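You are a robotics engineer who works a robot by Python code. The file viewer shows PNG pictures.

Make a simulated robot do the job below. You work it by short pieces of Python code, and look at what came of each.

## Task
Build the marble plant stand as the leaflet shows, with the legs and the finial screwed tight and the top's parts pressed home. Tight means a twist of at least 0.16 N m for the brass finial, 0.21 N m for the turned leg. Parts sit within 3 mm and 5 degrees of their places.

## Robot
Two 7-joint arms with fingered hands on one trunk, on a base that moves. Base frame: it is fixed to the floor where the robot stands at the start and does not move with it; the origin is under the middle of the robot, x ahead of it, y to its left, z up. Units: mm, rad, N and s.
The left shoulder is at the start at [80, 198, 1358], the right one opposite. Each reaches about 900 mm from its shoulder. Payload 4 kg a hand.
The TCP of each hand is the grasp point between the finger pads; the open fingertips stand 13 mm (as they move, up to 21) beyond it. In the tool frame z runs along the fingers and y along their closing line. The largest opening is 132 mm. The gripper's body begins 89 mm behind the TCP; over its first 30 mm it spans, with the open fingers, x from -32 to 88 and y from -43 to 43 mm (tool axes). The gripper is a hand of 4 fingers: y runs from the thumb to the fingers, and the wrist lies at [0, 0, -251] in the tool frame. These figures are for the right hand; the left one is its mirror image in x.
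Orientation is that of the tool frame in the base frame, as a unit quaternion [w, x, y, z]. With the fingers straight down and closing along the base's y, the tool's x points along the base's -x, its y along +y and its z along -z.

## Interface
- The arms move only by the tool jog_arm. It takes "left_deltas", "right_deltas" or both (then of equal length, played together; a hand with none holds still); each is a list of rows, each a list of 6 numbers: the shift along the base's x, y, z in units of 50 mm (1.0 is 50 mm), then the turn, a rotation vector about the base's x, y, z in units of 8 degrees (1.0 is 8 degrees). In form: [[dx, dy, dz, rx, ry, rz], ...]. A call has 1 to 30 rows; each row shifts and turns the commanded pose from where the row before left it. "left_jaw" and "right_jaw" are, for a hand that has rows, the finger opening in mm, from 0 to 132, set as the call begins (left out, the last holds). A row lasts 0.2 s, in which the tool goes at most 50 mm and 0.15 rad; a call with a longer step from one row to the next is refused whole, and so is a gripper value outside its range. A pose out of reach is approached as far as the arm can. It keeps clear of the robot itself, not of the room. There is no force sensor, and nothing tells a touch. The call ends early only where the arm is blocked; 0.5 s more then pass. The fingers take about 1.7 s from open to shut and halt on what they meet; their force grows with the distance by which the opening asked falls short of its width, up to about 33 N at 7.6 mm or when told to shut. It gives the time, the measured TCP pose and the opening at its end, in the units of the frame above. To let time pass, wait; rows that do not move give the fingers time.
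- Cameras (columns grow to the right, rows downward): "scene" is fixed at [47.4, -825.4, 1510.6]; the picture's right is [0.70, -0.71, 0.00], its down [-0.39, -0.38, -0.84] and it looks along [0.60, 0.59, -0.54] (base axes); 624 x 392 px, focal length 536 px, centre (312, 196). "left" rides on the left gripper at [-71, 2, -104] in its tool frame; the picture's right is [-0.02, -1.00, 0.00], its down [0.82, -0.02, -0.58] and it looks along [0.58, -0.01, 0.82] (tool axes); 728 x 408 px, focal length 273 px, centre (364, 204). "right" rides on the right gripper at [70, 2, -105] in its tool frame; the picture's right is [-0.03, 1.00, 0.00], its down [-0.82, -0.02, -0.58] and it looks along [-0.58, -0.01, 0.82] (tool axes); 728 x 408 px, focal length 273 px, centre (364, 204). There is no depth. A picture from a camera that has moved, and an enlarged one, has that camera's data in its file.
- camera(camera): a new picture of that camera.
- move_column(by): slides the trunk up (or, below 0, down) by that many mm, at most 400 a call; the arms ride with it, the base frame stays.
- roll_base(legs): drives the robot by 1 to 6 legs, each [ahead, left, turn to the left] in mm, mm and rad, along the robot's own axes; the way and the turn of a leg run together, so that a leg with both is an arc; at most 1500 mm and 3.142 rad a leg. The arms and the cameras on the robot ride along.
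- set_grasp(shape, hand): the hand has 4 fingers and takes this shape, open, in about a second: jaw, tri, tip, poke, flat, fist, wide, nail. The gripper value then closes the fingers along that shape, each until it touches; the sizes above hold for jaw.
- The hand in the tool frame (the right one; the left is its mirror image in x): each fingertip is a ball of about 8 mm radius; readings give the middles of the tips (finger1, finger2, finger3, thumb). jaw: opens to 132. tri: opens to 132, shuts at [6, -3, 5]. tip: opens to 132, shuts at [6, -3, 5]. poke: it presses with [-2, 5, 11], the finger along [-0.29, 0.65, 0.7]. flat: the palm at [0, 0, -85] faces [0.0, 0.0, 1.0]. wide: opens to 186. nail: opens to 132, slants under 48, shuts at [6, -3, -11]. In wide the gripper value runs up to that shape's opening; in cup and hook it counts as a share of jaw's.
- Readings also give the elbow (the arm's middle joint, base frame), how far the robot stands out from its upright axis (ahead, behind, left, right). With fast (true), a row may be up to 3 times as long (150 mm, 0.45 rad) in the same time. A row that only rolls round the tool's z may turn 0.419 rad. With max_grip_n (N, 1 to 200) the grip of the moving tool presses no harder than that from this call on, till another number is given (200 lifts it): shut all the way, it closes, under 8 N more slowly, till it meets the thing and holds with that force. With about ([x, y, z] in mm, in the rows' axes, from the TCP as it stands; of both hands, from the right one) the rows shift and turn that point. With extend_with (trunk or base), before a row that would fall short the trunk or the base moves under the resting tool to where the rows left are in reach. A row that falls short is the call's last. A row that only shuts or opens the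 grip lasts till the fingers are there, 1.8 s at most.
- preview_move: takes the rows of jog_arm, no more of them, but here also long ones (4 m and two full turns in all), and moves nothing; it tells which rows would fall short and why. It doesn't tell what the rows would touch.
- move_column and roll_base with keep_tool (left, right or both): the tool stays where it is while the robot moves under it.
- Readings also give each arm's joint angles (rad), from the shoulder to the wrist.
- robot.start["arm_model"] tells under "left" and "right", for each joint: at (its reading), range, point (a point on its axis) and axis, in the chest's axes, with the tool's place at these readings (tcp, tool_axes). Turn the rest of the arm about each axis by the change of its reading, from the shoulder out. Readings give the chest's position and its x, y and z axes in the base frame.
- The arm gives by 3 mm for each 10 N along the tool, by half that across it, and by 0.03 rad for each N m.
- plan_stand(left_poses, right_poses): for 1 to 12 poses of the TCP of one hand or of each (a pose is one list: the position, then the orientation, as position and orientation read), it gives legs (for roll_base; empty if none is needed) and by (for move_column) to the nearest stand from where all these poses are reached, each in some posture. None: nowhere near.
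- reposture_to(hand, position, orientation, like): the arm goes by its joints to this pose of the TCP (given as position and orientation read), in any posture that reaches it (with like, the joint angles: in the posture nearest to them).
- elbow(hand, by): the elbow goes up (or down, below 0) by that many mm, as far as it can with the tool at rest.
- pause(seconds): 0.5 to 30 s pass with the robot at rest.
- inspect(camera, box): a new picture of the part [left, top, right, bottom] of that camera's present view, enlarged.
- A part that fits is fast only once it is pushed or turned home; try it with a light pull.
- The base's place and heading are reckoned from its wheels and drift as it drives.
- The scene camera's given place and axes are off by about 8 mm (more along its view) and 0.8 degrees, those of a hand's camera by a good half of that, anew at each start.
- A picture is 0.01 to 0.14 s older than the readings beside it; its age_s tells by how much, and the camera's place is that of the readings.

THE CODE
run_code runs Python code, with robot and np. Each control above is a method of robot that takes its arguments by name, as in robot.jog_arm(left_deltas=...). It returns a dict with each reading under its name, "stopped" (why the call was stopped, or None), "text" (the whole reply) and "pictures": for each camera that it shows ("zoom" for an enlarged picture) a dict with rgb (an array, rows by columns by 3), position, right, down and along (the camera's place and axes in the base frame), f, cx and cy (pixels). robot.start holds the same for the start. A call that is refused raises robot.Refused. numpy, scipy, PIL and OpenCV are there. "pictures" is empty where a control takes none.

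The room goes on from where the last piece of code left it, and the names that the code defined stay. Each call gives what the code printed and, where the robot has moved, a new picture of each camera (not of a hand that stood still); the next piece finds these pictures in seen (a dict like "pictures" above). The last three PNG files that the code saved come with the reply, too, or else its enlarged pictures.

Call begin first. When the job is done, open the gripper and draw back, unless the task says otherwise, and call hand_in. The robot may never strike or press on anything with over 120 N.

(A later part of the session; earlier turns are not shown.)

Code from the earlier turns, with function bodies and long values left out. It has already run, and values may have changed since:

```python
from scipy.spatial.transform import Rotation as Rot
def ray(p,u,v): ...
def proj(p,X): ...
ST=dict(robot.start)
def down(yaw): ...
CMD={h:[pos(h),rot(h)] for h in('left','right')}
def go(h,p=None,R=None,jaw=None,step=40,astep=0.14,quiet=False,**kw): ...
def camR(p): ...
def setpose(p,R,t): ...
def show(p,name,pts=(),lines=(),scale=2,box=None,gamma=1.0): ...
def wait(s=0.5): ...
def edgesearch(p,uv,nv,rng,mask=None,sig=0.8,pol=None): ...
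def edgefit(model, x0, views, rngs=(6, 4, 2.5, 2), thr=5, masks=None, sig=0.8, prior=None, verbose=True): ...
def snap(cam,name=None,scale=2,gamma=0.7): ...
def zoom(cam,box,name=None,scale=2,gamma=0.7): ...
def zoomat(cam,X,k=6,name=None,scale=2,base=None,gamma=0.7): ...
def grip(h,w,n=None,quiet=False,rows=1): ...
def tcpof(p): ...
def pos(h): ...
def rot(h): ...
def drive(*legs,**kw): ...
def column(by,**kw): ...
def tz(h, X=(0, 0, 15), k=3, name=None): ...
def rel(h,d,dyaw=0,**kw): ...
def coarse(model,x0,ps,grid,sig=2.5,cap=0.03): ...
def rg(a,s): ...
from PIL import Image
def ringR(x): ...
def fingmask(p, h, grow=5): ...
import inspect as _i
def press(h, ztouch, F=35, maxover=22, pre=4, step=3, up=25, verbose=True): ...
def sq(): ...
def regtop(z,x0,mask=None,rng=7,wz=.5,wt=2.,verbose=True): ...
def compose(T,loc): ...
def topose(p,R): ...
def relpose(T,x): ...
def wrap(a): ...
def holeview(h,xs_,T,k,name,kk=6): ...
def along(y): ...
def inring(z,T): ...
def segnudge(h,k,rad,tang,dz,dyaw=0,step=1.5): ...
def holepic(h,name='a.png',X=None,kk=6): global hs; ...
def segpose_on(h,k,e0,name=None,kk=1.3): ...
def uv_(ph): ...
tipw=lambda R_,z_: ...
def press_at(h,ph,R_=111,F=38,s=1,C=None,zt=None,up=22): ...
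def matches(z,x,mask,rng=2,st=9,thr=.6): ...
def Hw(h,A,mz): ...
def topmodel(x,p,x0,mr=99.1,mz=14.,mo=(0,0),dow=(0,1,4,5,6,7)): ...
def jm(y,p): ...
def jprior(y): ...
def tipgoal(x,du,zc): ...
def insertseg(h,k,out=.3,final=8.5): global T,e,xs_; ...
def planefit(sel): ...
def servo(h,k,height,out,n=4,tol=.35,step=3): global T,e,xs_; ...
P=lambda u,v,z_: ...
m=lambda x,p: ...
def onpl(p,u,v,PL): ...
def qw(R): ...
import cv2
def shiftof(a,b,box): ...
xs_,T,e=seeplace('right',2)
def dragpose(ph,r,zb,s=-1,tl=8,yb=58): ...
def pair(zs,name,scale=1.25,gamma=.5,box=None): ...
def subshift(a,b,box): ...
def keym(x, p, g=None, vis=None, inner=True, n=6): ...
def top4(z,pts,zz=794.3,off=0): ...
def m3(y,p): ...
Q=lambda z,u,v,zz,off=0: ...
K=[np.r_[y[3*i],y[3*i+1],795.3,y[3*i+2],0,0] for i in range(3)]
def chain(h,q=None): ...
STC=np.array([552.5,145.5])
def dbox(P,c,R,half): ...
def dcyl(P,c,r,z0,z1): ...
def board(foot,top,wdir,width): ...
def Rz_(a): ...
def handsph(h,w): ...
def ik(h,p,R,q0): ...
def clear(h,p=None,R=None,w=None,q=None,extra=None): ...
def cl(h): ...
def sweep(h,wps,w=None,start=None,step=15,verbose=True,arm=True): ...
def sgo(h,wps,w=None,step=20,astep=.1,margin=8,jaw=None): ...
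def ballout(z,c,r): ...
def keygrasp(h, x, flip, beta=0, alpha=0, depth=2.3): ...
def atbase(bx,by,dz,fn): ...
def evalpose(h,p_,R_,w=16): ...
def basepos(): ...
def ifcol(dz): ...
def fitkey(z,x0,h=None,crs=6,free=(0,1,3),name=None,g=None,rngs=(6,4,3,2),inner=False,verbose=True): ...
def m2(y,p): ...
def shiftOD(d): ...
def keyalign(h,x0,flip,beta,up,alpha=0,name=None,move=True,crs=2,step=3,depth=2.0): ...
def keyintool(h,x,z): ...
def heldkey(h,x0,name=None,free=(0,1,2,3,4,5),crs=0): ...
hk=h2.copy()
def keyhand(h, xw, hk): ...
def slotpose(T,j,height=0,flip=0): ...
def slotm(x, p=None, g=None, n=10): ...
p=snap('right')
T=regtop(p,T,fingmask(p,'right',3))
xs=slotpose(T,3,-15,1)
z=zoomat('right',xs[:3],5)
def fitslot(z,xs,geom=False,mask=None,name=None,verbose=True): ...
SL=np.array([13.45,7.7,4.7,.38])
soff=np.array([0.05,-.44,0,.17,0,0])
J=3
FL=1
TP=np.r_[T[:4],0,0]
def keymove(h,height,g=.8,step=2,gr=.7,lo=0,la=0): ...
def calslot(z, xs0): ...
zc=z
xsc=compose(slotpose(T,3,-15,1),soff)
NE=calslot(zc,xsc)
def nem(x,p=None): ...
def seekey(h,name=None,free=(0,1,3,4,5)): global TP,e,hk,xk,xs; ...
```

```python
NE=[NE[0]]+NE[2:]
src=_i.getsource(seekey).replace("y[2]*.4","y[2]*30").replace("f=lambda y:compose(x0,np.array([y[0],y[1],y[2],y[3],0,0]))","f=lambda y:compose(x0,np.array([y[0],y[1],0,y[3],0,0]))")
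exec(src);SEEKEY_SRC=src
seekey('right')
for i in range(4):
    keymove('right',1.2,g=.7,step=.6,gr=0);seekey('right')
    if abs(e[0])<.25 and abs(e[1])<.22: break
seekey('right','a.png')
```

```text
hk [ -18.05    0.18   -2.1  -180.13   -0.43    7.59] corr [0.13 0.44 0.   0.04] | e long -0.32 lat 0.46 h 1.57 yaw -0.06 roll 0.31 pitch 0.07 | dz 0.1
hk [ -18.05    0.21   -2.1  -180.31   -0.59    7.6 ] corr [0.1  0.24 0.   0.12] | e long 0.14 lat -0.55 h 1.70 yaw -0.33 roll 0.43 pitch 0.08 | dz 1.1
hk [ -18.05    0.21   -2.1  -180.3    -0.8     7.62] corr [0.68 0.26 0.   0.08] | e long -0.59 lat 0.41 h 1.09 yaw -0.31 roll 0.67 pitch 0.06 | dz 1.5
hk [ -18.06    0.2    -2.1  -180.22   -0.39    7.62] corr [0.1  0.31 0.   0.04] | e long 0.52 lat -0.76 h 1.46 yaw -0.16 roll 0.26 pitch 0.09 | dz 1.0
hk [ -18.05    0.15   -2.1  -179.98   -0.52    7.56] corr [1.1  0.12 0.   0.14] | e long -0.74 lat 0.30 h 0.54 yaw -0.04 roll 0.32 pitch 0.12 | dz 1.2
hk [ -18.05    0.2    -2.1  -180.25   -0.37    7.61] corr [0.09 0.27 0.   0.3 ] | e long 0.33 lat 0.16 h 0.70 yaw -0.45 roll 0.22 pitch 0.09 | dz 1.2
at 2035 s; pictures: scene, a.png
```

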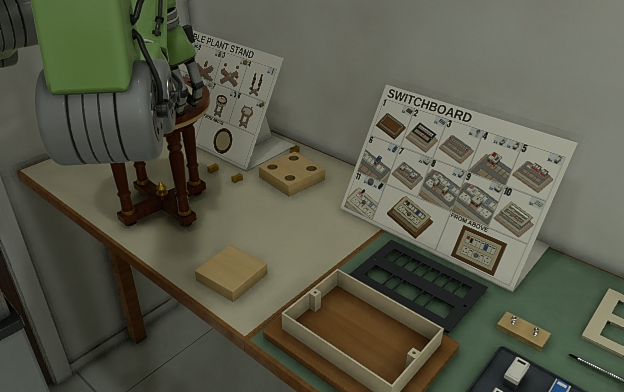

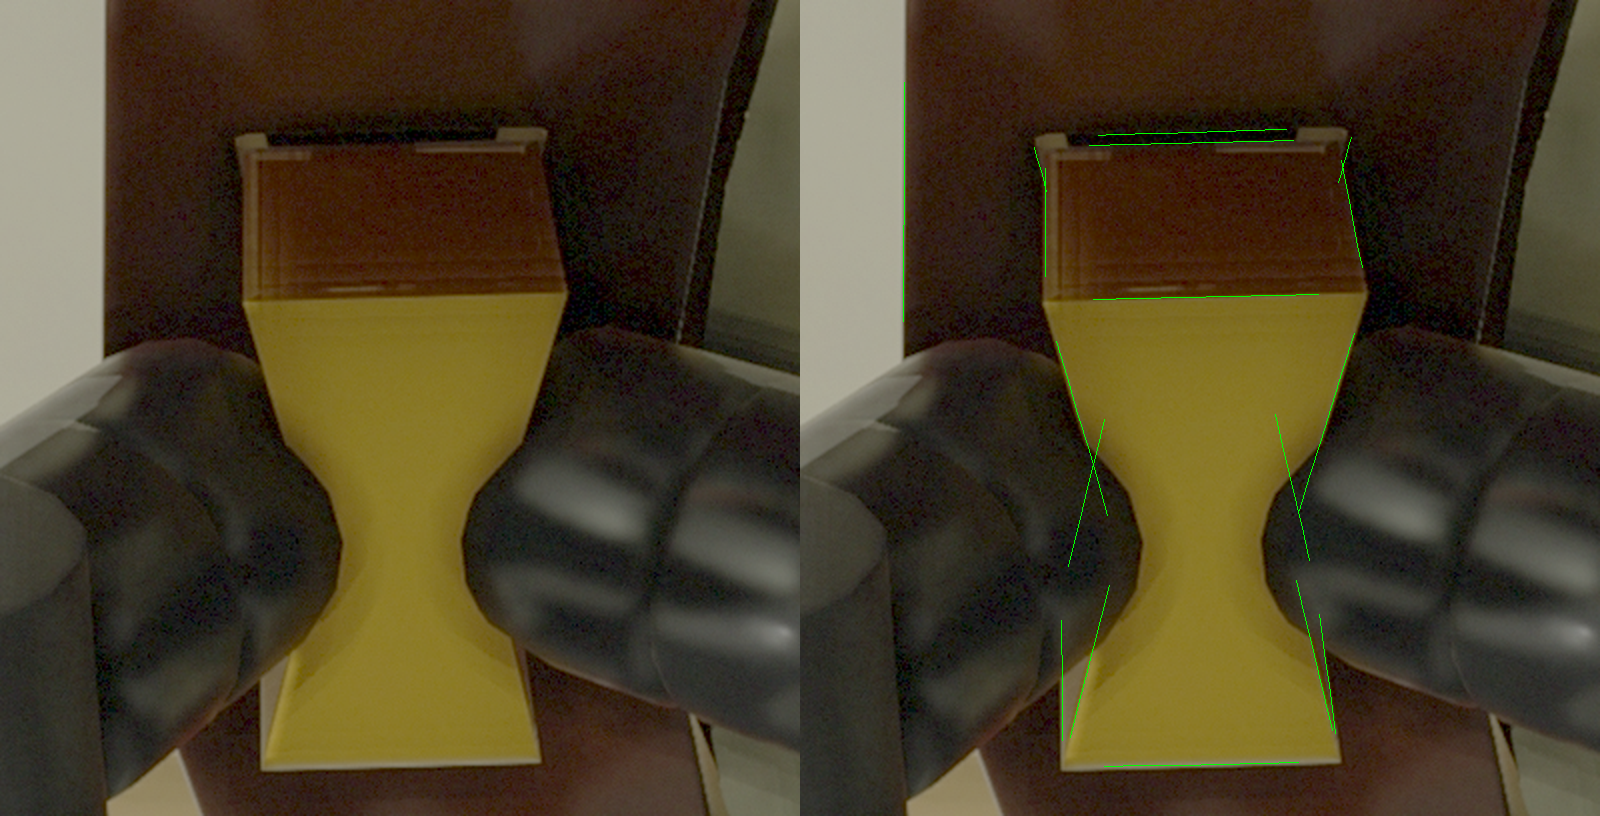

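```python
def keyrel(h,lo,la,dz,step=.6):
    rel(h,ringR(xs)@np.array([lo,la,0])+[0,0,dz],step=step,quiet=True);wait(.6)
keyrel('right',-.15,0,-2.5);seekey('right','a.png');print(ST['right_fingertips'])
```

```text
hk [ -17.97    0.23   -2.1  -180.68   -0.59    5.79] corr [1.23 0.19 0.   0.16] | e long -1.48 lat 0.62 h -0.92 yaw -0.72 roll 0.45 pitch 1.90 | dz 1.8
[[18.0, 9.9, 5.3], [-18.0, 6.7, 5.3], [-18.1, -4.3, 4.8], [19.3, -9.8, 5.5]]
at 2036 s; pictures: scene, a.png
```

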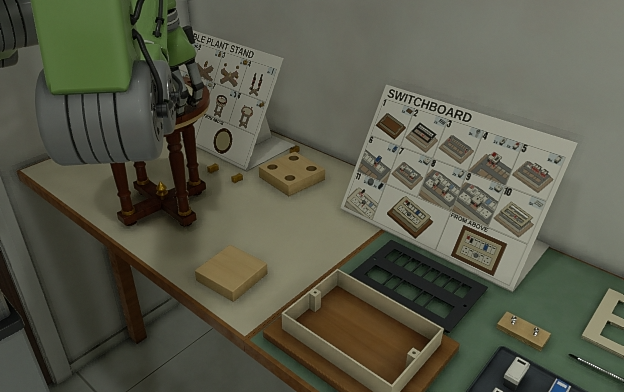

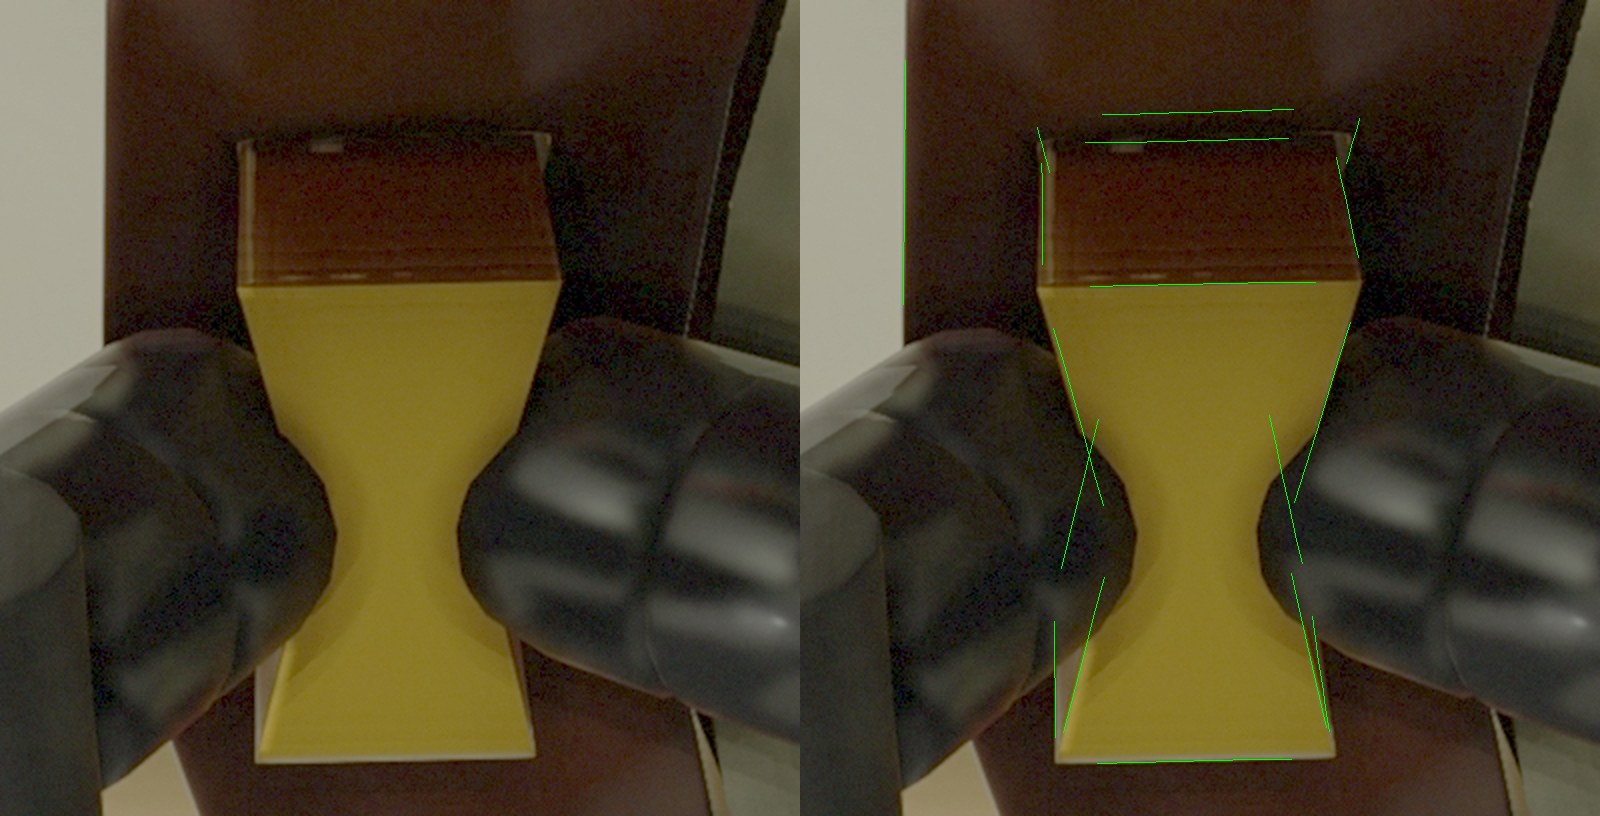

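```python
z_a,_=tz('right',[18,0,8],5)
keyrel('right',.45,-.25,-.6);seekey('right','a.png');print(ST['right_fingertips'])
```

```text
hk [ -17.93    0.16   -2.1  -180.31   -0.71    6.  ] corr [1.3  0.21 0.   0.2 ] | e long -1.44 lat 0.61 h -2.39 yaw -0.42 roll 0.54 pitch 1.69 | dz 1.4
[[18.0, 9.9, 5.3], [-18.0, 6.7, 5.3], [-18.1, -4.3, 4.8], [19.3, -9.8, 5.5]]
at 2038 s; pictures: scene, a.png
```

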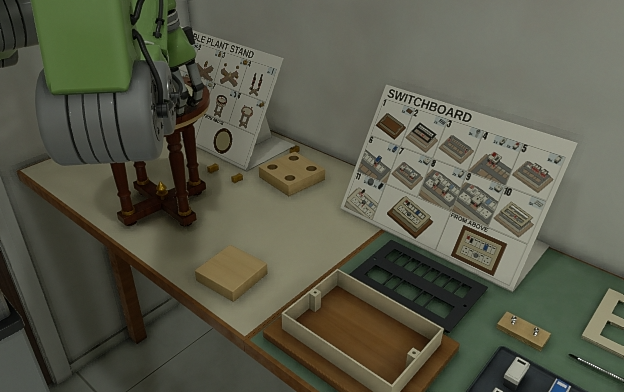

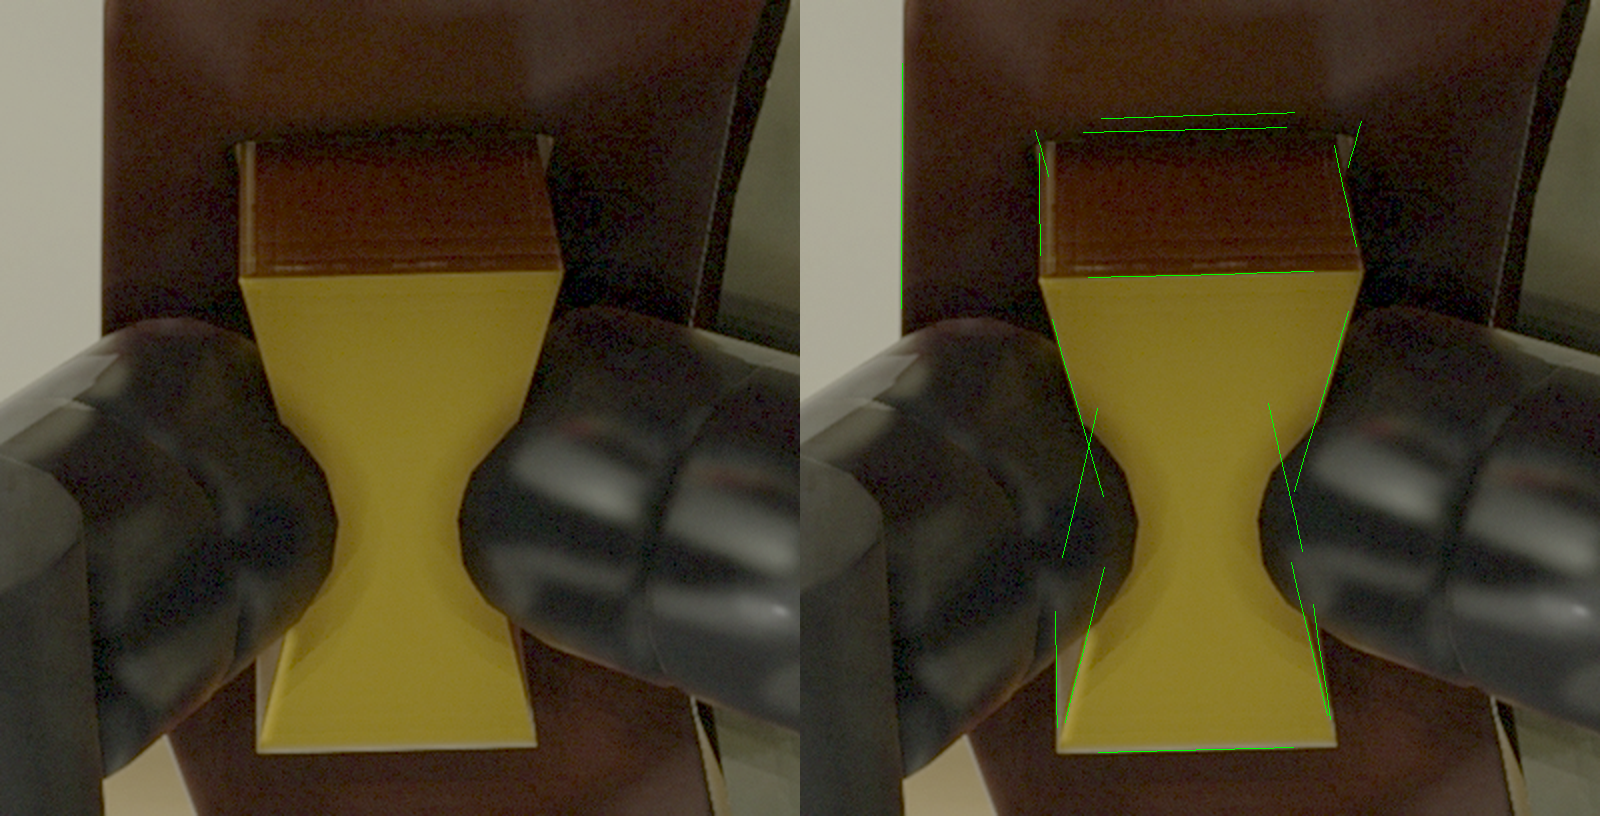

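```python
keyrel('right',0,0,-1.0);seekey('right',free=(0,1,3))
grip('right',18,n=5);wait(1.0)
z=zoomat('right',xs[:3]+[0,0,3],4.6);show(z,'a.png',gamma=.45)
rel('right',[0,0,12],step=3,quiet=True);wait(.6)
z=zoomat('right',xs[:3],4.6);show(z,'b.png',gamma=.45)
```

```text
hk [ -17.99    0.11   -2.1  -180.57   -0.71    6.  ] corr [1.53 0.11 0.   0.26] | e long -1.73 lat 0.38 h -2.66 yaw -0.75 roll 0.55 pitch 1.66 | dz 2.1
right w 20.3 [[17.8, 19.5, 5.1], [-18.4, 17.0, 4.7], [-18.3, -16.0, 4.7], [19.3, -17.2, 4.6]]
at 2043 s; pictures: scene, right, a.png, b.png
```

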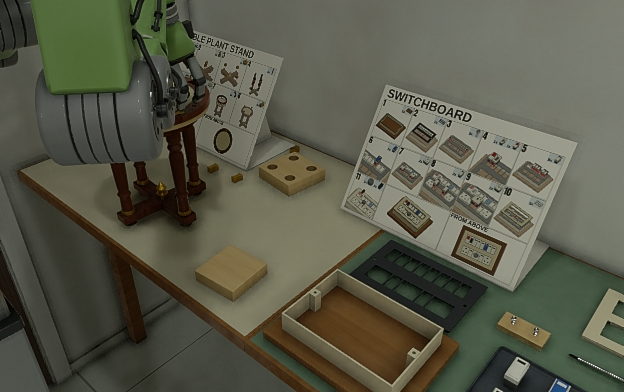

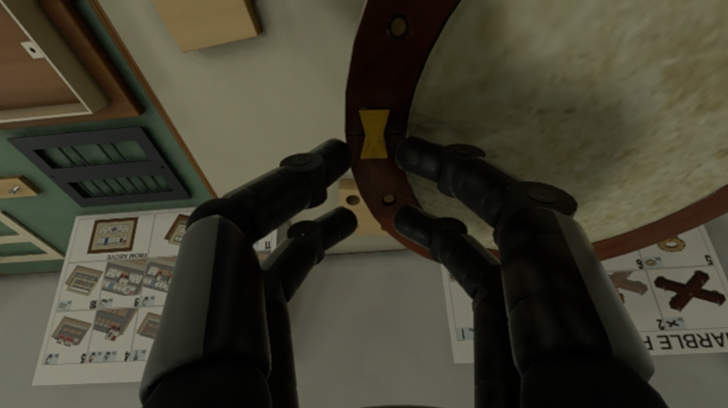

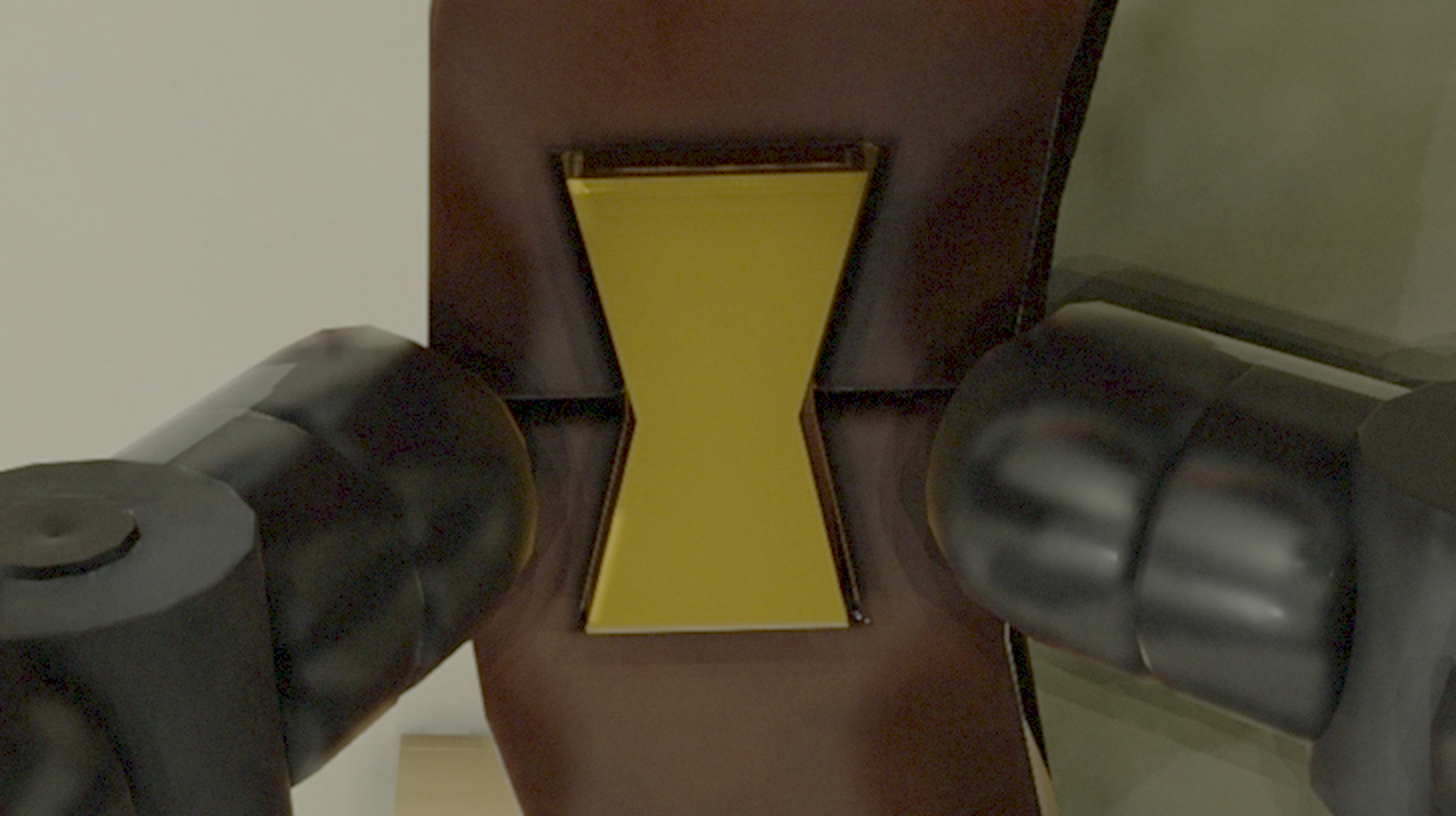

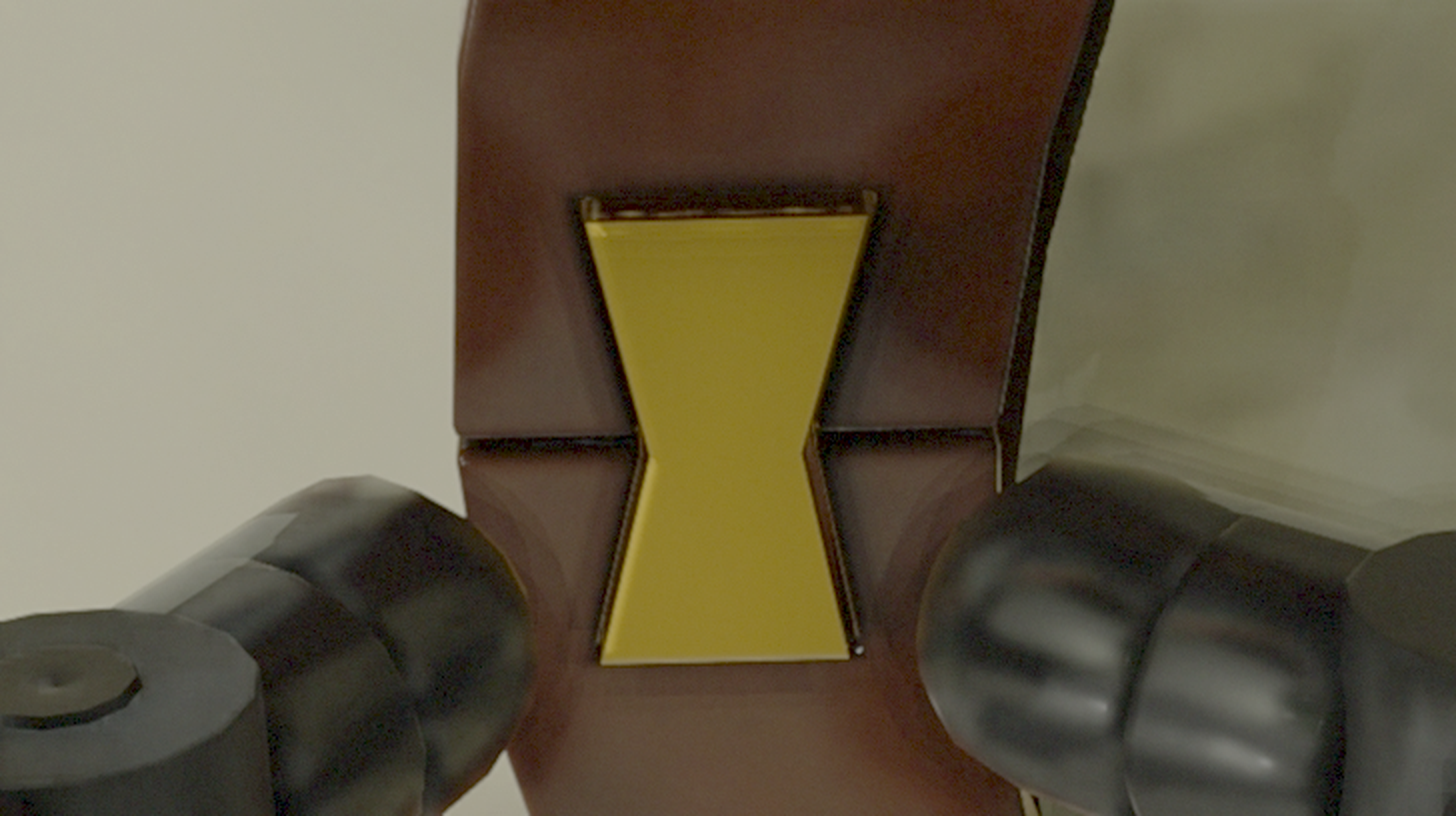

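```python
def keyheight(h,name=None):
    p=snap(h);Tn=regtop(p,TP,fingmask(p,h,3),verbose=False);x0=compose(slotpose(Tn,J,-15,FL),soff)
    z=zoomat(h,x0[:3],4.6);setpose(z,camR(p),p['position'])
    f=lambda y:compose(x0,np.array([y[0],y[1],y[2],y[3],0,0]))
    y=edgefit(lambda y,p:keym(f(y),p,vis=x0,n=12)[:0]+[q for q in keym(f(y),p,vis=x0,n=12) if np.abs((q-f(y)[:3])@ringR(x0)[:,2]).max()<.1],np.array([0,0,1,0.]),[z],rngs=(8,5,3,2),thr=2,verbose=False)
    print('key in slot',y.round(2))
    if name: show(z,name,gamma=.45)
    return z
zb4=keyheight('right')
KC=xs[:3].copy()
def presskey(h,KC,ph,F=38,yaw=None,look_=True):
    sx=1 if h=='right' else -1;R=down(ph+180 if h=='right' else ph) if yaw is None else down(yaw)
    p_=np.r_[KC[:2],0]-R.apply([-18*sx,0,0]);p_[2]=1088
    sgo(h,[(np.r_[CMD[h][0][:2],1092],CMD[h][1]),(p_+[0,0,4],R),(p_-[0,0,6],R)],w=18,step=10,astep=.12,margin=6);wait(.5)
    rel(h,np.r_[p_[:2]-pos(h)[:2],0],quiet=True);wait(.5)
    return p_,R
p_,R_=presskey('right',KC,269.2)
z=zoomat('right',KC,3);t=pos('right')+rot('right').apply([-18,0,0]);show(z,'a.png',gamma=.5,pts=[np.r_[t[:2],1058.3]],lines=slotm(xs))
```

```text
key in slot [ 0.63  0.52  2.66 -0.1 ]
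sweep [(9.5, 'top', 'finger', [551.0, 12.0, 1082.0]), (57.5, 'legs', 'finger', [551.0, 12.0, 1082.0]), (256.5, 'cross', 'finger', [551.0, 12.0, 1082.0])] ikerr 0.0
every row is in reach
right pos [ 550.12   13.62 1082.  ] err [-0.89  1.25  0.  ] rerr [-0.   -0.    0.11] w 18.7 q [-0.86 -0.34  1.57  0.77  2.04  2.65 -0.23]
right clear [(9.5, 'top', 'finger'), (57.5, 'legs', 'finger'), (256.5, 'cross', 'finger'), (275.4, 'mblock', 'finger')]
at 2049 s; pictures: scene, right, a.png
```

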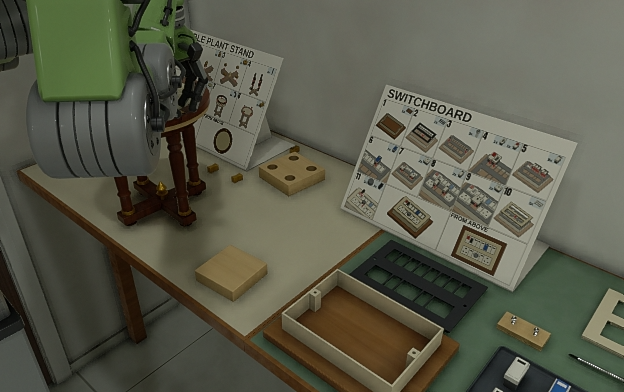

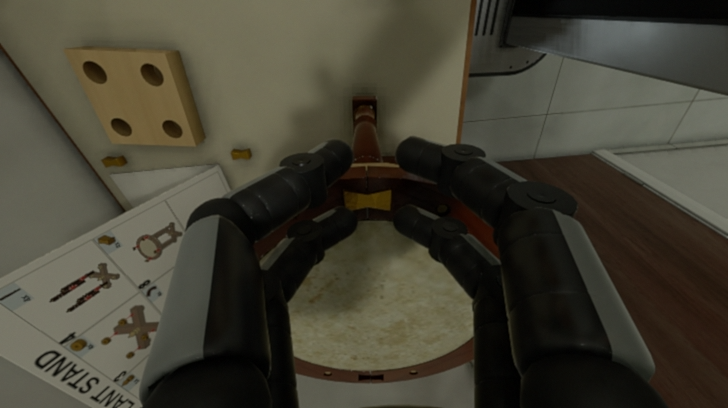

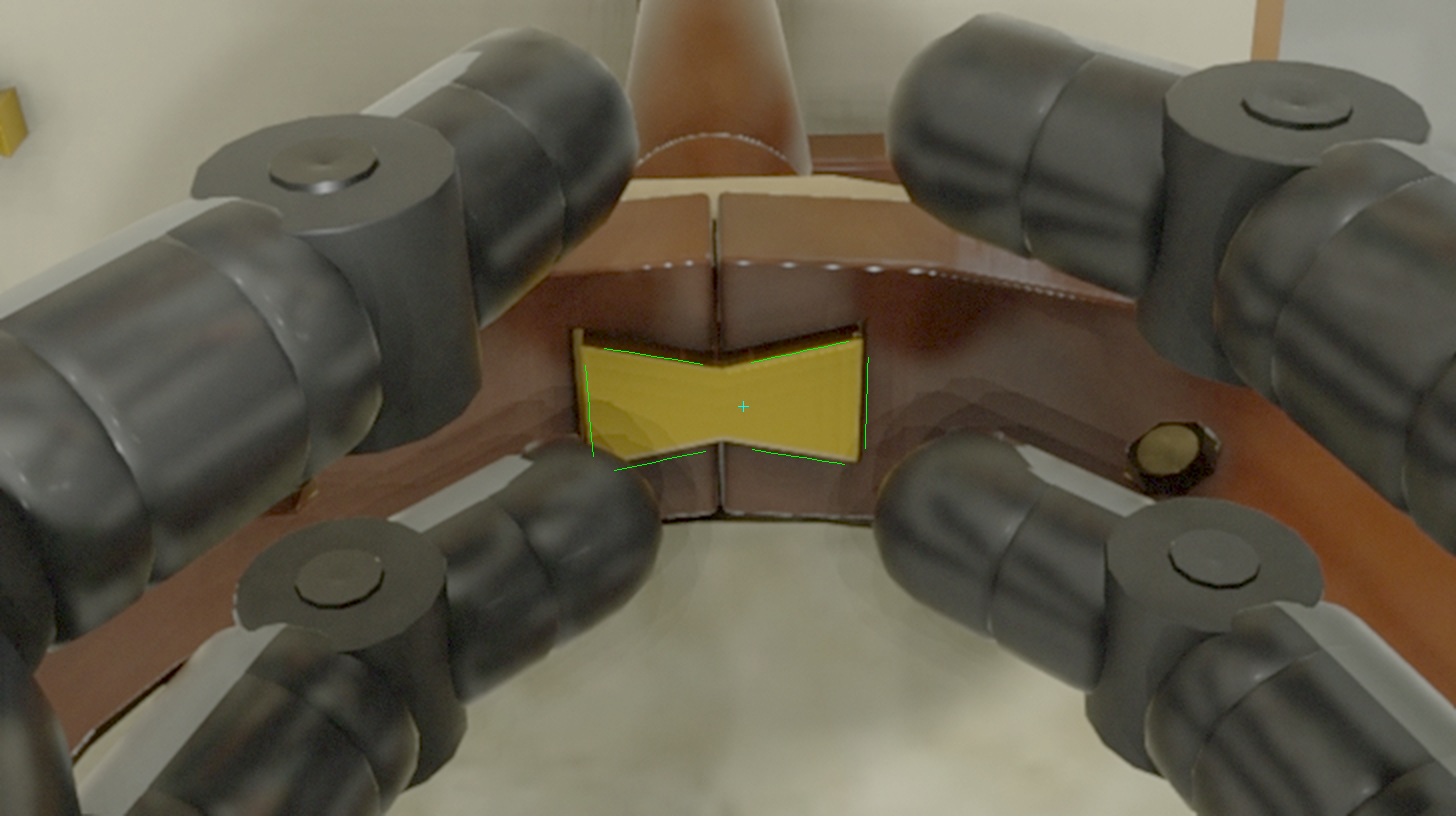

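```python
def topedges(x,p): return [q for q in keym(x,p,n=12) if np.abs((q-x[:3])@ringR(x)[:,2]).max()<.1]
def centrekey(h,KC,yaw0,name=None,move=True):
    z=zoomat(h,KC,3.5);f=lambda y:np.array([y[0],y[1],KC[2]+1.3,y[2],0,0]);y=np.array([KC[0],KC[1],yaw0])
    y=coarse(lambda y,p:topedges(f(y),p),y,[z],{0:rg(4,.5),1:rg(4,.5)},sig=1.5)
    y=edgefit(lambda y,p:topedges(f(y),p),y,[z],rngs=(4,3,2),thr=3,masks=[fingmask(z,h,0)],verbose=False);tp,tR=tcpof(z)
    d=f(y)[:3]-(tp+tR.apply([-18 if h=='right' else 18,0,10]));d[2]=0;print('key vs pair',d.round(2))
    if name: show(z,name,gamma=.5,lines=topedges(f(y),z))
    if move: rel(h,d*.8,quiet=True);wait(.6)
    return z
centrekey('right',KC,xs[3]);zpre=centrekey('right',KC,xs[3],move=False)
grip('right',0,n=200);wait(.8)
press('right',1071.6,F=38,up=12)
grip('right',18);wait(.8)
zpost=centrekey('right',KC,xs[3],move=False)
pair([zpre,zpost],'a.png',scale=2,box=(164,60,564,350),gamma=.45)
```

```text
key vs pair [3.46 0.21 0.  ]
key vs pair [ 0.54 -0.17  0.  ]
right w 0.2 [[17.4, 5.4, 4.9], [-18.5, 5.8, 5.2], [-18.2, -4.5, 5.7], [19.1, -5.7, 5.3]]
right press [(np.float64(3.0), np.float64(1071.4), 7), (np.float64(6.0), np.float64(1071.1), 16), (np.float64(9.0), np.float64(1072.5), 31), (np.float64(11.5), np.float64(1072.3), 39)] [ 554.16   11.08 1072.3 ] [[18.0, 3.0, 5.0], [-17.0, 5.0, 4.0], [-18.0, -4.0, 3.0], [18.0, -4.0, 4.0]]
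right w 18.5 [[17.2, 16.9, 5.1], [-17.0, 16.6, 5.6], [-18.0, -17.0, 5.6], [18.8, -17.7, 5.2]]
key vs pair [0.84 1.65 0.  ]
at 2062 s; pictures: scene, right, a.png
```

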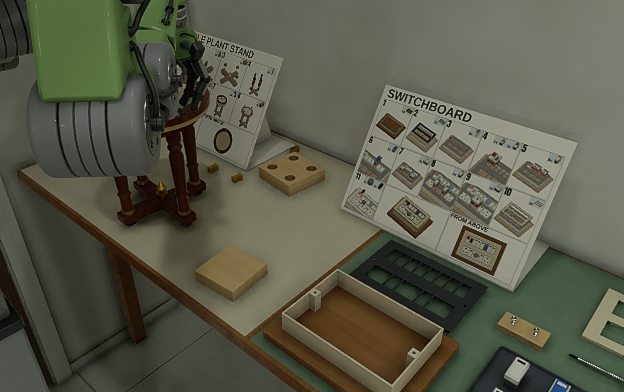

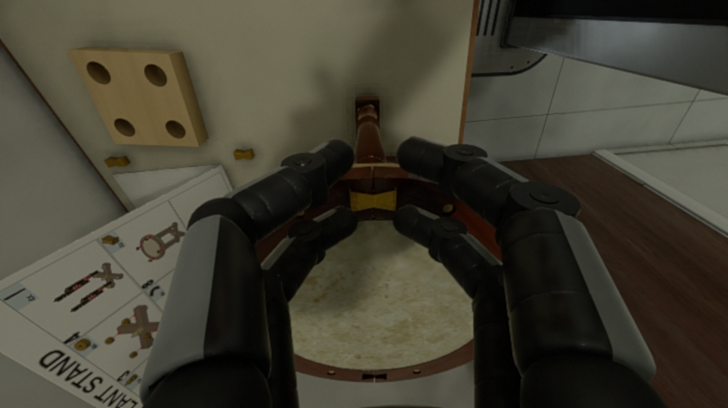

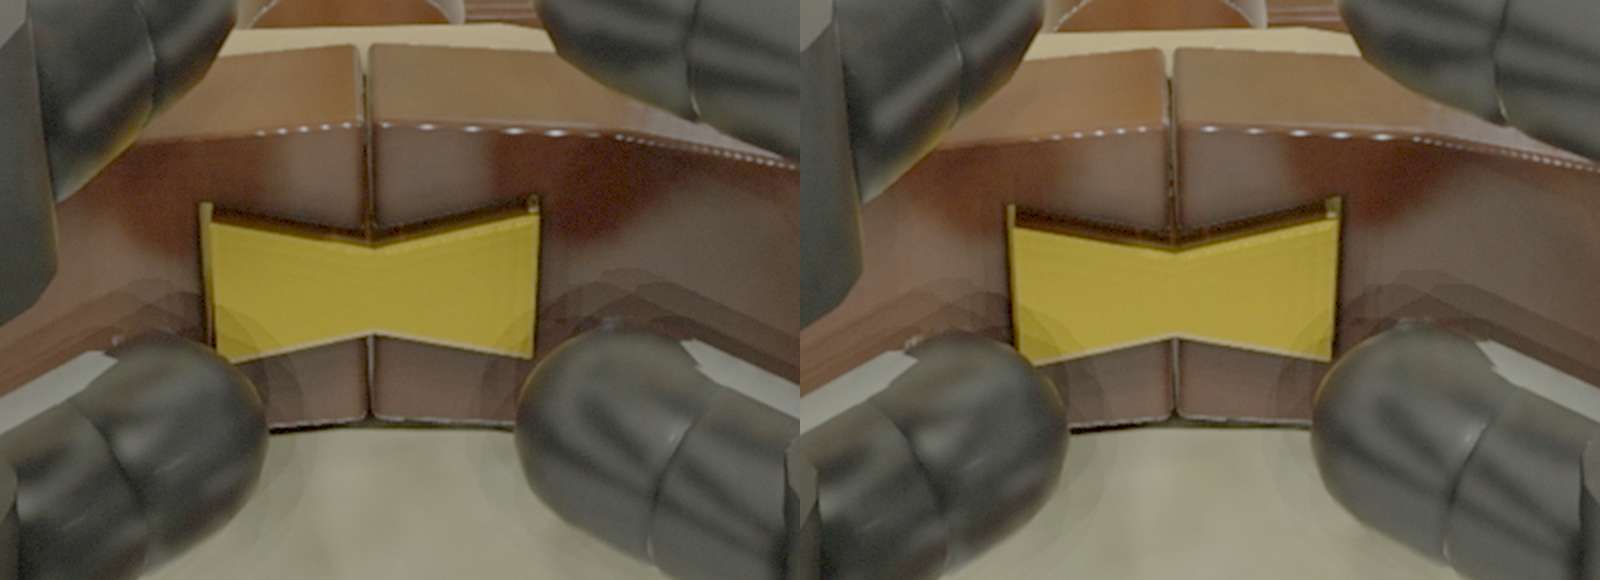

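```python
shiftOD(np.r_[TP[:2]-STC,0]);TP[:2]=STC
b=basepos()[0];print(b)
for be,al in[(6,0),(8,-3),(6,-4),(10,-3)]:
    p_,R_=keygrasp('right',K[1],1,be,al)
    for bx,by,dz in[(272,-95,-70),(272,-95,-90),(272,-60,-50)]:
        print(be,al,bx,by,dz,atbase(bx,by,dz,lambda:evalpose('right',p_,R_,18)))
```

```text
[ 199.73 -101.42    0.  ]
6 0 272 -95 -70 (np.float64(8.5), [(1.5, 'top', 'forearm'), (17.9, 'cross', 'finger'), (19.4, 'leaf1', 'cam')], array([-0.79,  1.07, -0.21,  0.33,  2.8 ,  1.48, -1.21]))
6 0 272 -95 -90 (np.float64(1.2), [(-0.3, 'top', 'forearm'), (17.9, 'cross', 'finger'), (19.4, 'leaf1', 'cam')], array([-0.79,  1.07, -0.17,  0.32,  2.77,  1.54, -1.23]))
6 0 272 -60 -50 (np.float64(0.3), [(-0.8, 'top', 'forearm'), (17.9, 'cross', 'finger'), (19.4, 'leaf1', 'cam')], array([-0.75,  0.94, -0.09,  0.33,  2.79,  1.49, -1.26]))
8 -3 272 -95 -70 (np.float64(6.6), [(11.9, 'top', 'forearm'), (18.1, 'cross', 'finger'), (19.0, 'leaf1', 'cam')], array([-0.77,  1.07, -0.21,  0.33,  2.86,  1.47, -1.26]))
8 -3 272 -95 -90 (np.float64(0.2), [(9.6, 'top', 'forearm'), (18.1, 'cross', 'finger'), (19.0, 'leaf1', 'cam')], array([-0.77,  0.99, -0.06,  0.33,  2.82,  1.57, -1.29]))
8 -3 272 -60 -50 (np.float64(0.1), [(8.5, 'top', 'forearm'), (18.1, 'cross', 'finger'), (19.0, 'leaf1', 'cam')], array([-0.72,  0.88, -0.02,  0.34,  2.84,  1.51, -1.32]))
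6 -4 272 -95 -70 (np.float64(0.4), [(7.5, 'top', 'forearm'), (17.9, 'cross', 'finger'), (20.0, 'legs', 'finger')], array([-0.77,  0.99, -0.11,  0.33,  2.85,  1.46, -1.25]))
6 -4 272 -95 -90 (np.float64(0.0), [(3.1, 'top', 'forearm'), (17.9, 'cross', 'finger'), (20.0, 'legs', 'finger')], array([-0.77,  0.8 ,  0.14,  0.39,  2.79,  1.62, -1.29]))
6 -4 272 -60 -50 (np.float64(0.0), [(1.5, 'top', 'forearm'), (17.9, 'cross', 'finger'), (20.0, 'legs', 'finger')], array([-0.72,  0.72,  0.15,  0.41,  2.82,  1.55, -1.32]))
10 -3 272 -95 -70 (np.float64(11.4), [(15.8, 'leaf1', 'cam'), (15.9, 'top', 'forearm'), (18.3, 'cross', 'finger')], array([-0.76,  1.05, -0.21,  0.36,  2.86,  1.52, -1.29]))
10 -3 272 -95 -90 (np.float64(3.9), [(15.8, 'leaf1', 'cam'), (16.4, 'top', 'forearm'), (18.3, 'cross', 'finger')], array([-0.75,  1.09, -0.2 ,  0.33,  2.85,  1.55, -1.3 ]))
10 -3 272 -60 -50 (np.float64(3.3), [(14.6, 'top', 'forearm'), (15.8, 'leaf1', 'cam'), (18.3, 'cross', 'finger')], array([-0.71,  0.99, -0.2 ,  0.39,  2.86,  1.51, -1.34]))
at 2062 s; pictures: none, as the robot has not moved
```

```python
p_,R_=keygrasp('right',K[1],1,7,-8,3.6)
for bx,by,dz in[(272,-100,-55),(272,-100,-70)]: print(atbase(bx,by,dz,lambda:evalpose('right',p_,R_,18)))
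sgo('right',[(CMD['right'][0]+[0,0,14],CMD['right'][1]),((600,-50,1092),down(130)),((640,-110,1060),down(170))],step=20,astep=.12,margin=8,jaw=18)
drive([72,0,0]);print(basepos(),ST['chest position'])
dz=1365-ST['chest position'][2];ifcol(dz);column(dz);cl('left')
sgo('right',[((730,-70,940),R_),(p_+[5,-55,65],R_)],step=25,margin=20);wait(.6)
z=zoomat('right',K[1][:3]+[0,0,-5],3);a=fitkey(z,K[1],'right',8,name='a.png');print(a-K[1])
```

```text
(np.float64(11.3), [(12.1, 'top', 'forearm'), (18.0, 'cross', 'finger'), (20.1, 'legs', 'finger')], array([-0.76,  0.89, -0.21,  0.63,  2.86,  1.55, -1.3 ]))
(np.float64(3.7), [(13.9, 'top', 'forearm'), (18.0, 'cross', 'finger'), (20.1, 'legs', 'finger')], array([-0.75,  0.91, -0.2 ,  0.62,  2.86,  1.58, -1.32]))
sweep [(24.0, 'top', 'finger', [563.0, -4.0, 1097.0]), (72.0, 'legs', 'finger', [570.0, -12.0, 1096.0]), (241.7, 'mblock', 'finger', [640.0, -110.0, 1060.0])] ikerr 0.0
every row is in reach
right pos [ 642.51 -109.45 1060.7 ] err [2.51 0.55 0.7 ] rerr [-0.24 -0.1  -0.21] w 18.5 q [-0.48 -0.37  1.56  0.77  2.12  2.55 -1.93]
right clear [(88.3, 'top', 'finger'), (115.5, 'legs', 'finger'), (242.9, 'mblock', 'finger'), (260.7, 'cross', 'finger')]
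None [273.0, -107.9, -0.015] [276.5, -107.4, 1416.6] [536.0, 275.0, 602.0, 299.0]
(array([270.4 , -99.38,   0.  ]), np.float64(0.06848482525385484)) [276.5, -107.4, 1416.6]
left [(58.3, 'top', 'elbow'), (58.8, 'lwall', 'finger'), (103.2, 'legs', 'elbow')]
right [(113.9, 'top', 'finger'), (151.9, 'legs', 'finger'), (185.9, 'leaf2', 'cam')]
None [276.3, -106.8, 1366.9]
left clear [(58.8, 'top', 'elbow'), (59.5, 'lwall', 'finger'), (103.6, 'legs', 'elbow'), (266.1, 'cross', 'finger')]
sweep [(39.6, 'legs', 'finger', [738.0, 64.0, 864.0]), (50.2, 'top', 'palm', [738.0, 64.0, 864.0]), (50.4, 'block', 'finger', [738.0, 64.0, 864.0])] ikerr 0.0
every row is in reach
right pos [738.89  65.63 865.4 ] err [0.85 1.2  1.56] rerr [ 0.15 -0.01  0.05] w 18.5 q [-0.66  0.38  0.62  0.56  2.72  1.91 -1.51]
right clear [(39.7, 'legs', 'finger'), (50.2, 'top', 'palm'), (51.0, 'block', 'finger'), (66.2, 'cross', 'finger')]
fit [748.88 118.99  -0.26] n 79 med 0.23
[-1.41 -1.07  0.    0.97  0.    0.  ]
at 2073 s; pictures: scene, right, left, a.png
```

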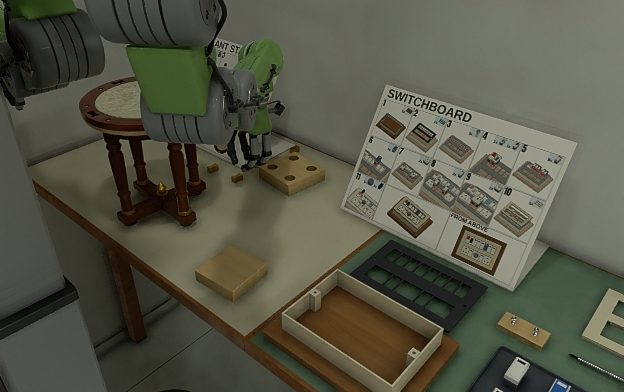

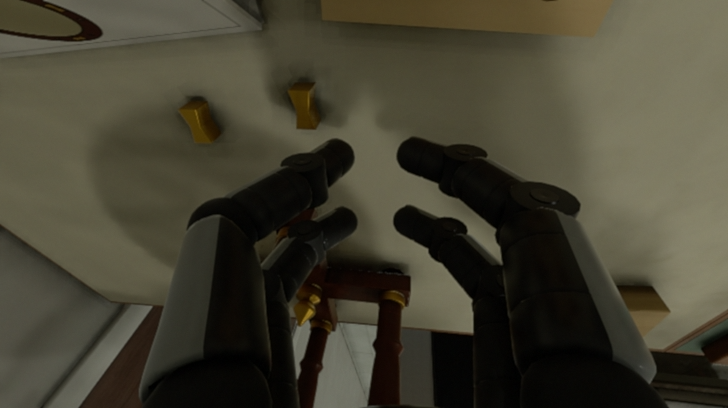

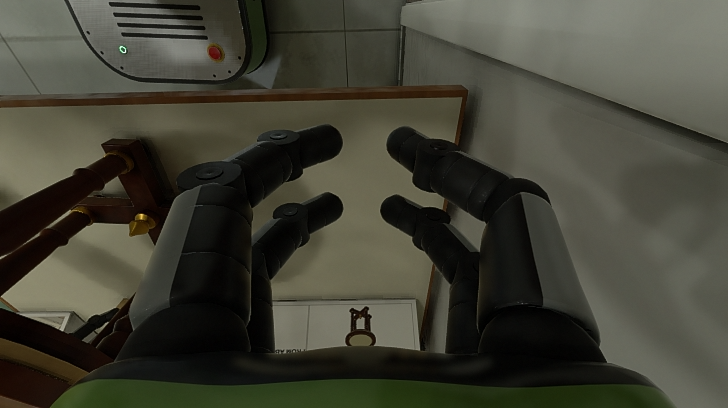

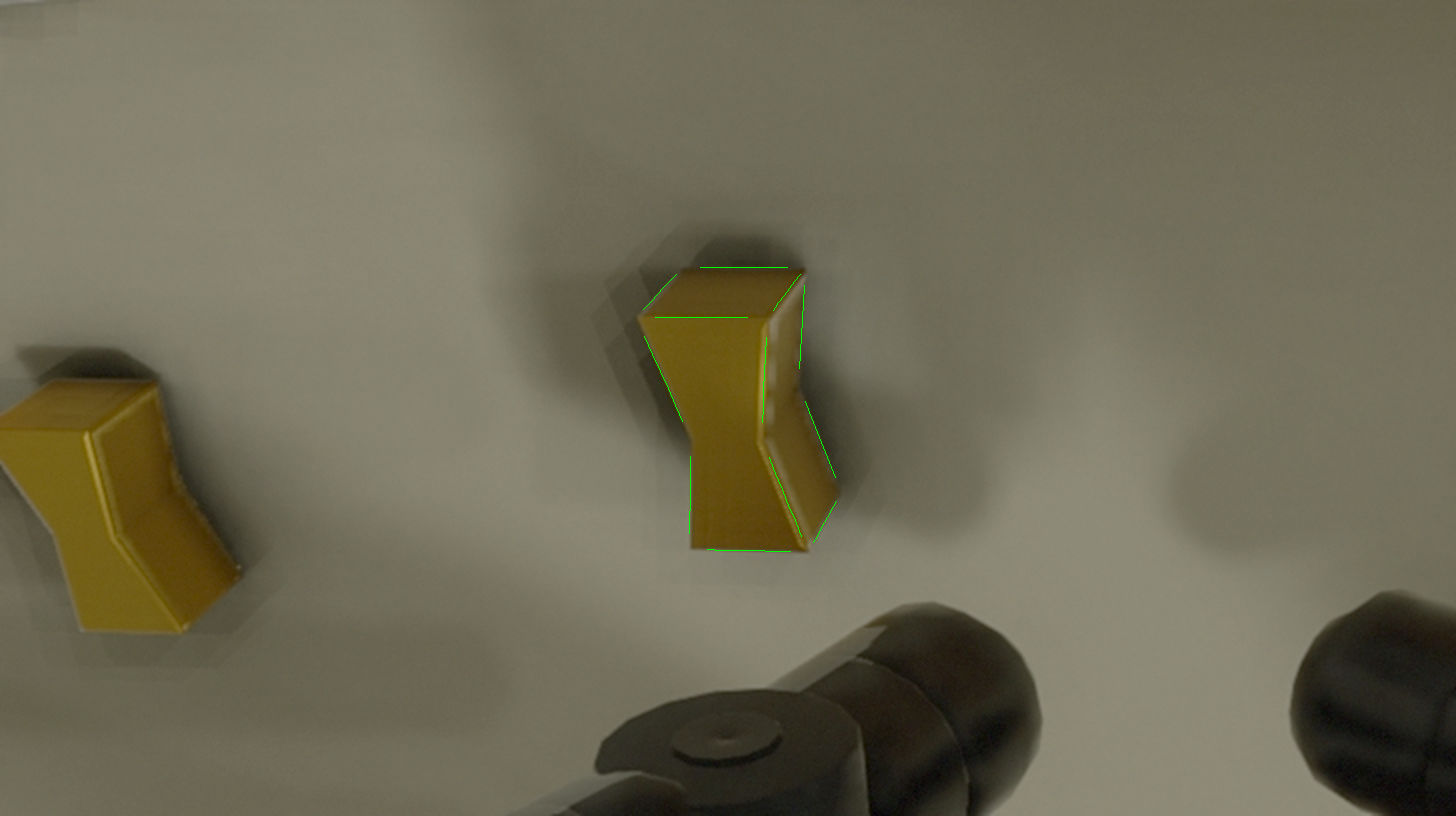

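```python
shiftOD(a-K[1]);K[1][3]=-.7
ql=np.array(ST['left_joint angles']);b=basepos()[0];c0=ST['chest position'][2]
for be,al in[(7,-8),(10,-3),(12,0),(12,-8)]:
    p_,R_=keygrasp('right',K[1],1,be,al,3.6)
    for bx,by,dz in[(275,-100,-110),(275,-130,-150),(275,-160,-200)]:
        r=atbase(bx,by,dz,lambda:evalpose('right',p_,R_,18))
        l=atbase(bx,by,dz,lambda:sorted([(v[0],k_,v[1]) for k_,v in clear('left',pos('left')+[bx-b[0],by-b[1],1433+dz-c0],rot('left'),20,ql).items()])[0])
        print(be,al,bx,by,dz,r[0],r[1][:2],r[2][1:6],l)
```

```text
7 -8 275 -100 -110 0.0 [(13.5, 'top', 'forearm'), (17.9, 'cross', 'finger')] [0.66 0.31 0.47 2.81 1.71] (16.8, 'top', 'elbow')
7 -8 275 -130 -150 0.0 [(17.9, 'cross', 'finger'), (17.9, 'top', 'forearm')] [0.75 0.29 0.44 2.78 1.78] (-11.7, 'top', 'elbow')
7 -8 275 -160 -200 0.0 [(17.9, 'cross', 'finger'), (19.9, 'legs', 'finger')] [0.87 0.27 0.41 2.74 1.85] (-12.8, 'top', 'elbow')
10 -3 275 -100 -110 0.1 [(12.8, 'top', 'forearm'), (14.8, 'leaf1', 'cam')] [ 1.   -0.04  0.33  2.81  1.65] (16.8, 'top', 'elbow')
10 -3 275 -130 -150 1.5 [(14.8, 'leaf1', 'cam'), (15.5, 'top', 'forearm')] [ 1.18 -0.18  0.32  2.8   1.68] (-11.7, 'top', 'elbow')
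10 -3 275 -160 -200 4.9 [(14.8, 'leaf1', 'cam'), (17.4, 'top', 'forearm')] [ 1.28 -0.2   0.33  2.76  1.77] (-12.8, 'top', 'elbow')
12 0 275 -100 -110 10.0 [(8.2, 'leaf1', 'cam'), (13.9, 'top', 'forearm')] [ 1.13 -0.21  0.33  2.79  1.66] (16.8, 'top', 'elbow')
12 0 275 -130 -150 13.0 [(8.2, 'leaf1', 'cam'), (14.4, 'top', 'forearm')] [ 1.2  -0.21  0.33  2.76  1.73] (-11.7, 'top', 'elbow')
12 0 275 -160 -200 16.7 [(8.2, 'leaf1', 'cam'), (15.9, 'top', 'forearm')] [ 1.29 -0.21  0.33  2.73  1.82] (-12.8, 'top', 'elbow')
12 -8 275 -100 -110 0.1 [(18.3, 'leaf1', 'cam'), (18.4, 'cross', 'finger')] [0.86 0.06 0.44 2.86 1.72] (16.8, 'top', 'elbow')
12 -8 275 -130 -150 0.0 [(18.3, 'leaf1', 'cam'), (18.4, 'cross', 'finger')] [0.97 0.07 0.35 2.85 1.74] (-11.7, 'top', 'elbow')
12 -8 275 -160 -200 0.1 [(18.3, 'leaf1', 'cam'), (18.4, 'cross', 'finger')] [ 1.12 -0.01  0.33  2.83  1.8 ] (-12.8, 'top', 'elbow')
at 2073 s; pictures: none, as the robot has not moved
```

```python
rel('right',[0,-10,35],step=12,quiet=True)
dz=1328-ST['chest position'][2];ifcol(dz);column(dz);cl('left');cl('right')
p_,R_=keygrasp('right',K[1],1,10,-3,2.5)
sgo('right',[(p_+[3,-25,50],R_),(p_+[0,-2,26],R_)],step=10,astep=.05,margin=12);wait(.6);cl('left')
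a=keyalign('right',K[1],1,10,12,alpha=-3,depth=2.5,crs=3,name='a.png');cl('right');print(ST['chest position'])
z=zoom('scene',[60,20,330,190]);show(z,'b.png',gamma=.6)
```

```text
left [(22.4, 'top', 'elbow'), (57.8, 'lwall', 'finger'), (65.5, 'legs', 'elbow')]
right [(44.3, 'block', 'finger'), (47.0, 'legs', 'finger'), (57.3, 'top', 'palm')]
None [277.7, -105.7, 1327.9]
left clear [(20.6, 'top', 'elbow'), (57.8, 'lwall', 'finger'), (63.7, 'legs', 'elbow'), (237.6, 'cross', 'finger')]
right clear [(45.3, 'block', 'finger'), (45.8, 'legs', 'finger'), (56.3, 'top', 'palm'), (68.0, 'cross', 'finger')]
sweep [(19.2, 'top', 'forearm', [733.0, 118.0, 827.0]), (20.5, 'legs', 'finger', [733.0, 118.0, 827.0]), (21.6, 'cross', 'finger', [733.0, 118.0, 827.0])] ikerr 0.1
every row is in reach
right pos [732.76 118.58 826.9 ] err [-0.68  0.74  0.05] rerr [ 0.08  0.1  -0.02] w 18.5 q [-0.76  0.81  0.25  0.34  2.74  1.8  -1.39]
right clear [(19.7, 'top', 'forearm'), (19.8, 'legs', 'finger'), (21.1, 'cross', 'finger'), (26.5, 'leaf1', 'cam')]
left clear [(20.2, 'top', 'elbow'), (57.8, 'lwall', 'finger'), (63.3, 'legs', 'elbow'), (237.7, 'cross', 'finger')]
key [749.94 119.74 795.3   -0.18] in tool [22.93 -0.41 28.26] rot err [-0.16 -0.21  0.59]
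right clear [(15.2, 'top', 'forearm'), (18.1, 'leaf1', 'cam'), (19.7, 'cross', 'finger'), (21.9, 'legs', 'finger')]
[278.1, -105.6, 1327.9]
at 2081 s; pictures: scene, right, left, a.png, b.png
```

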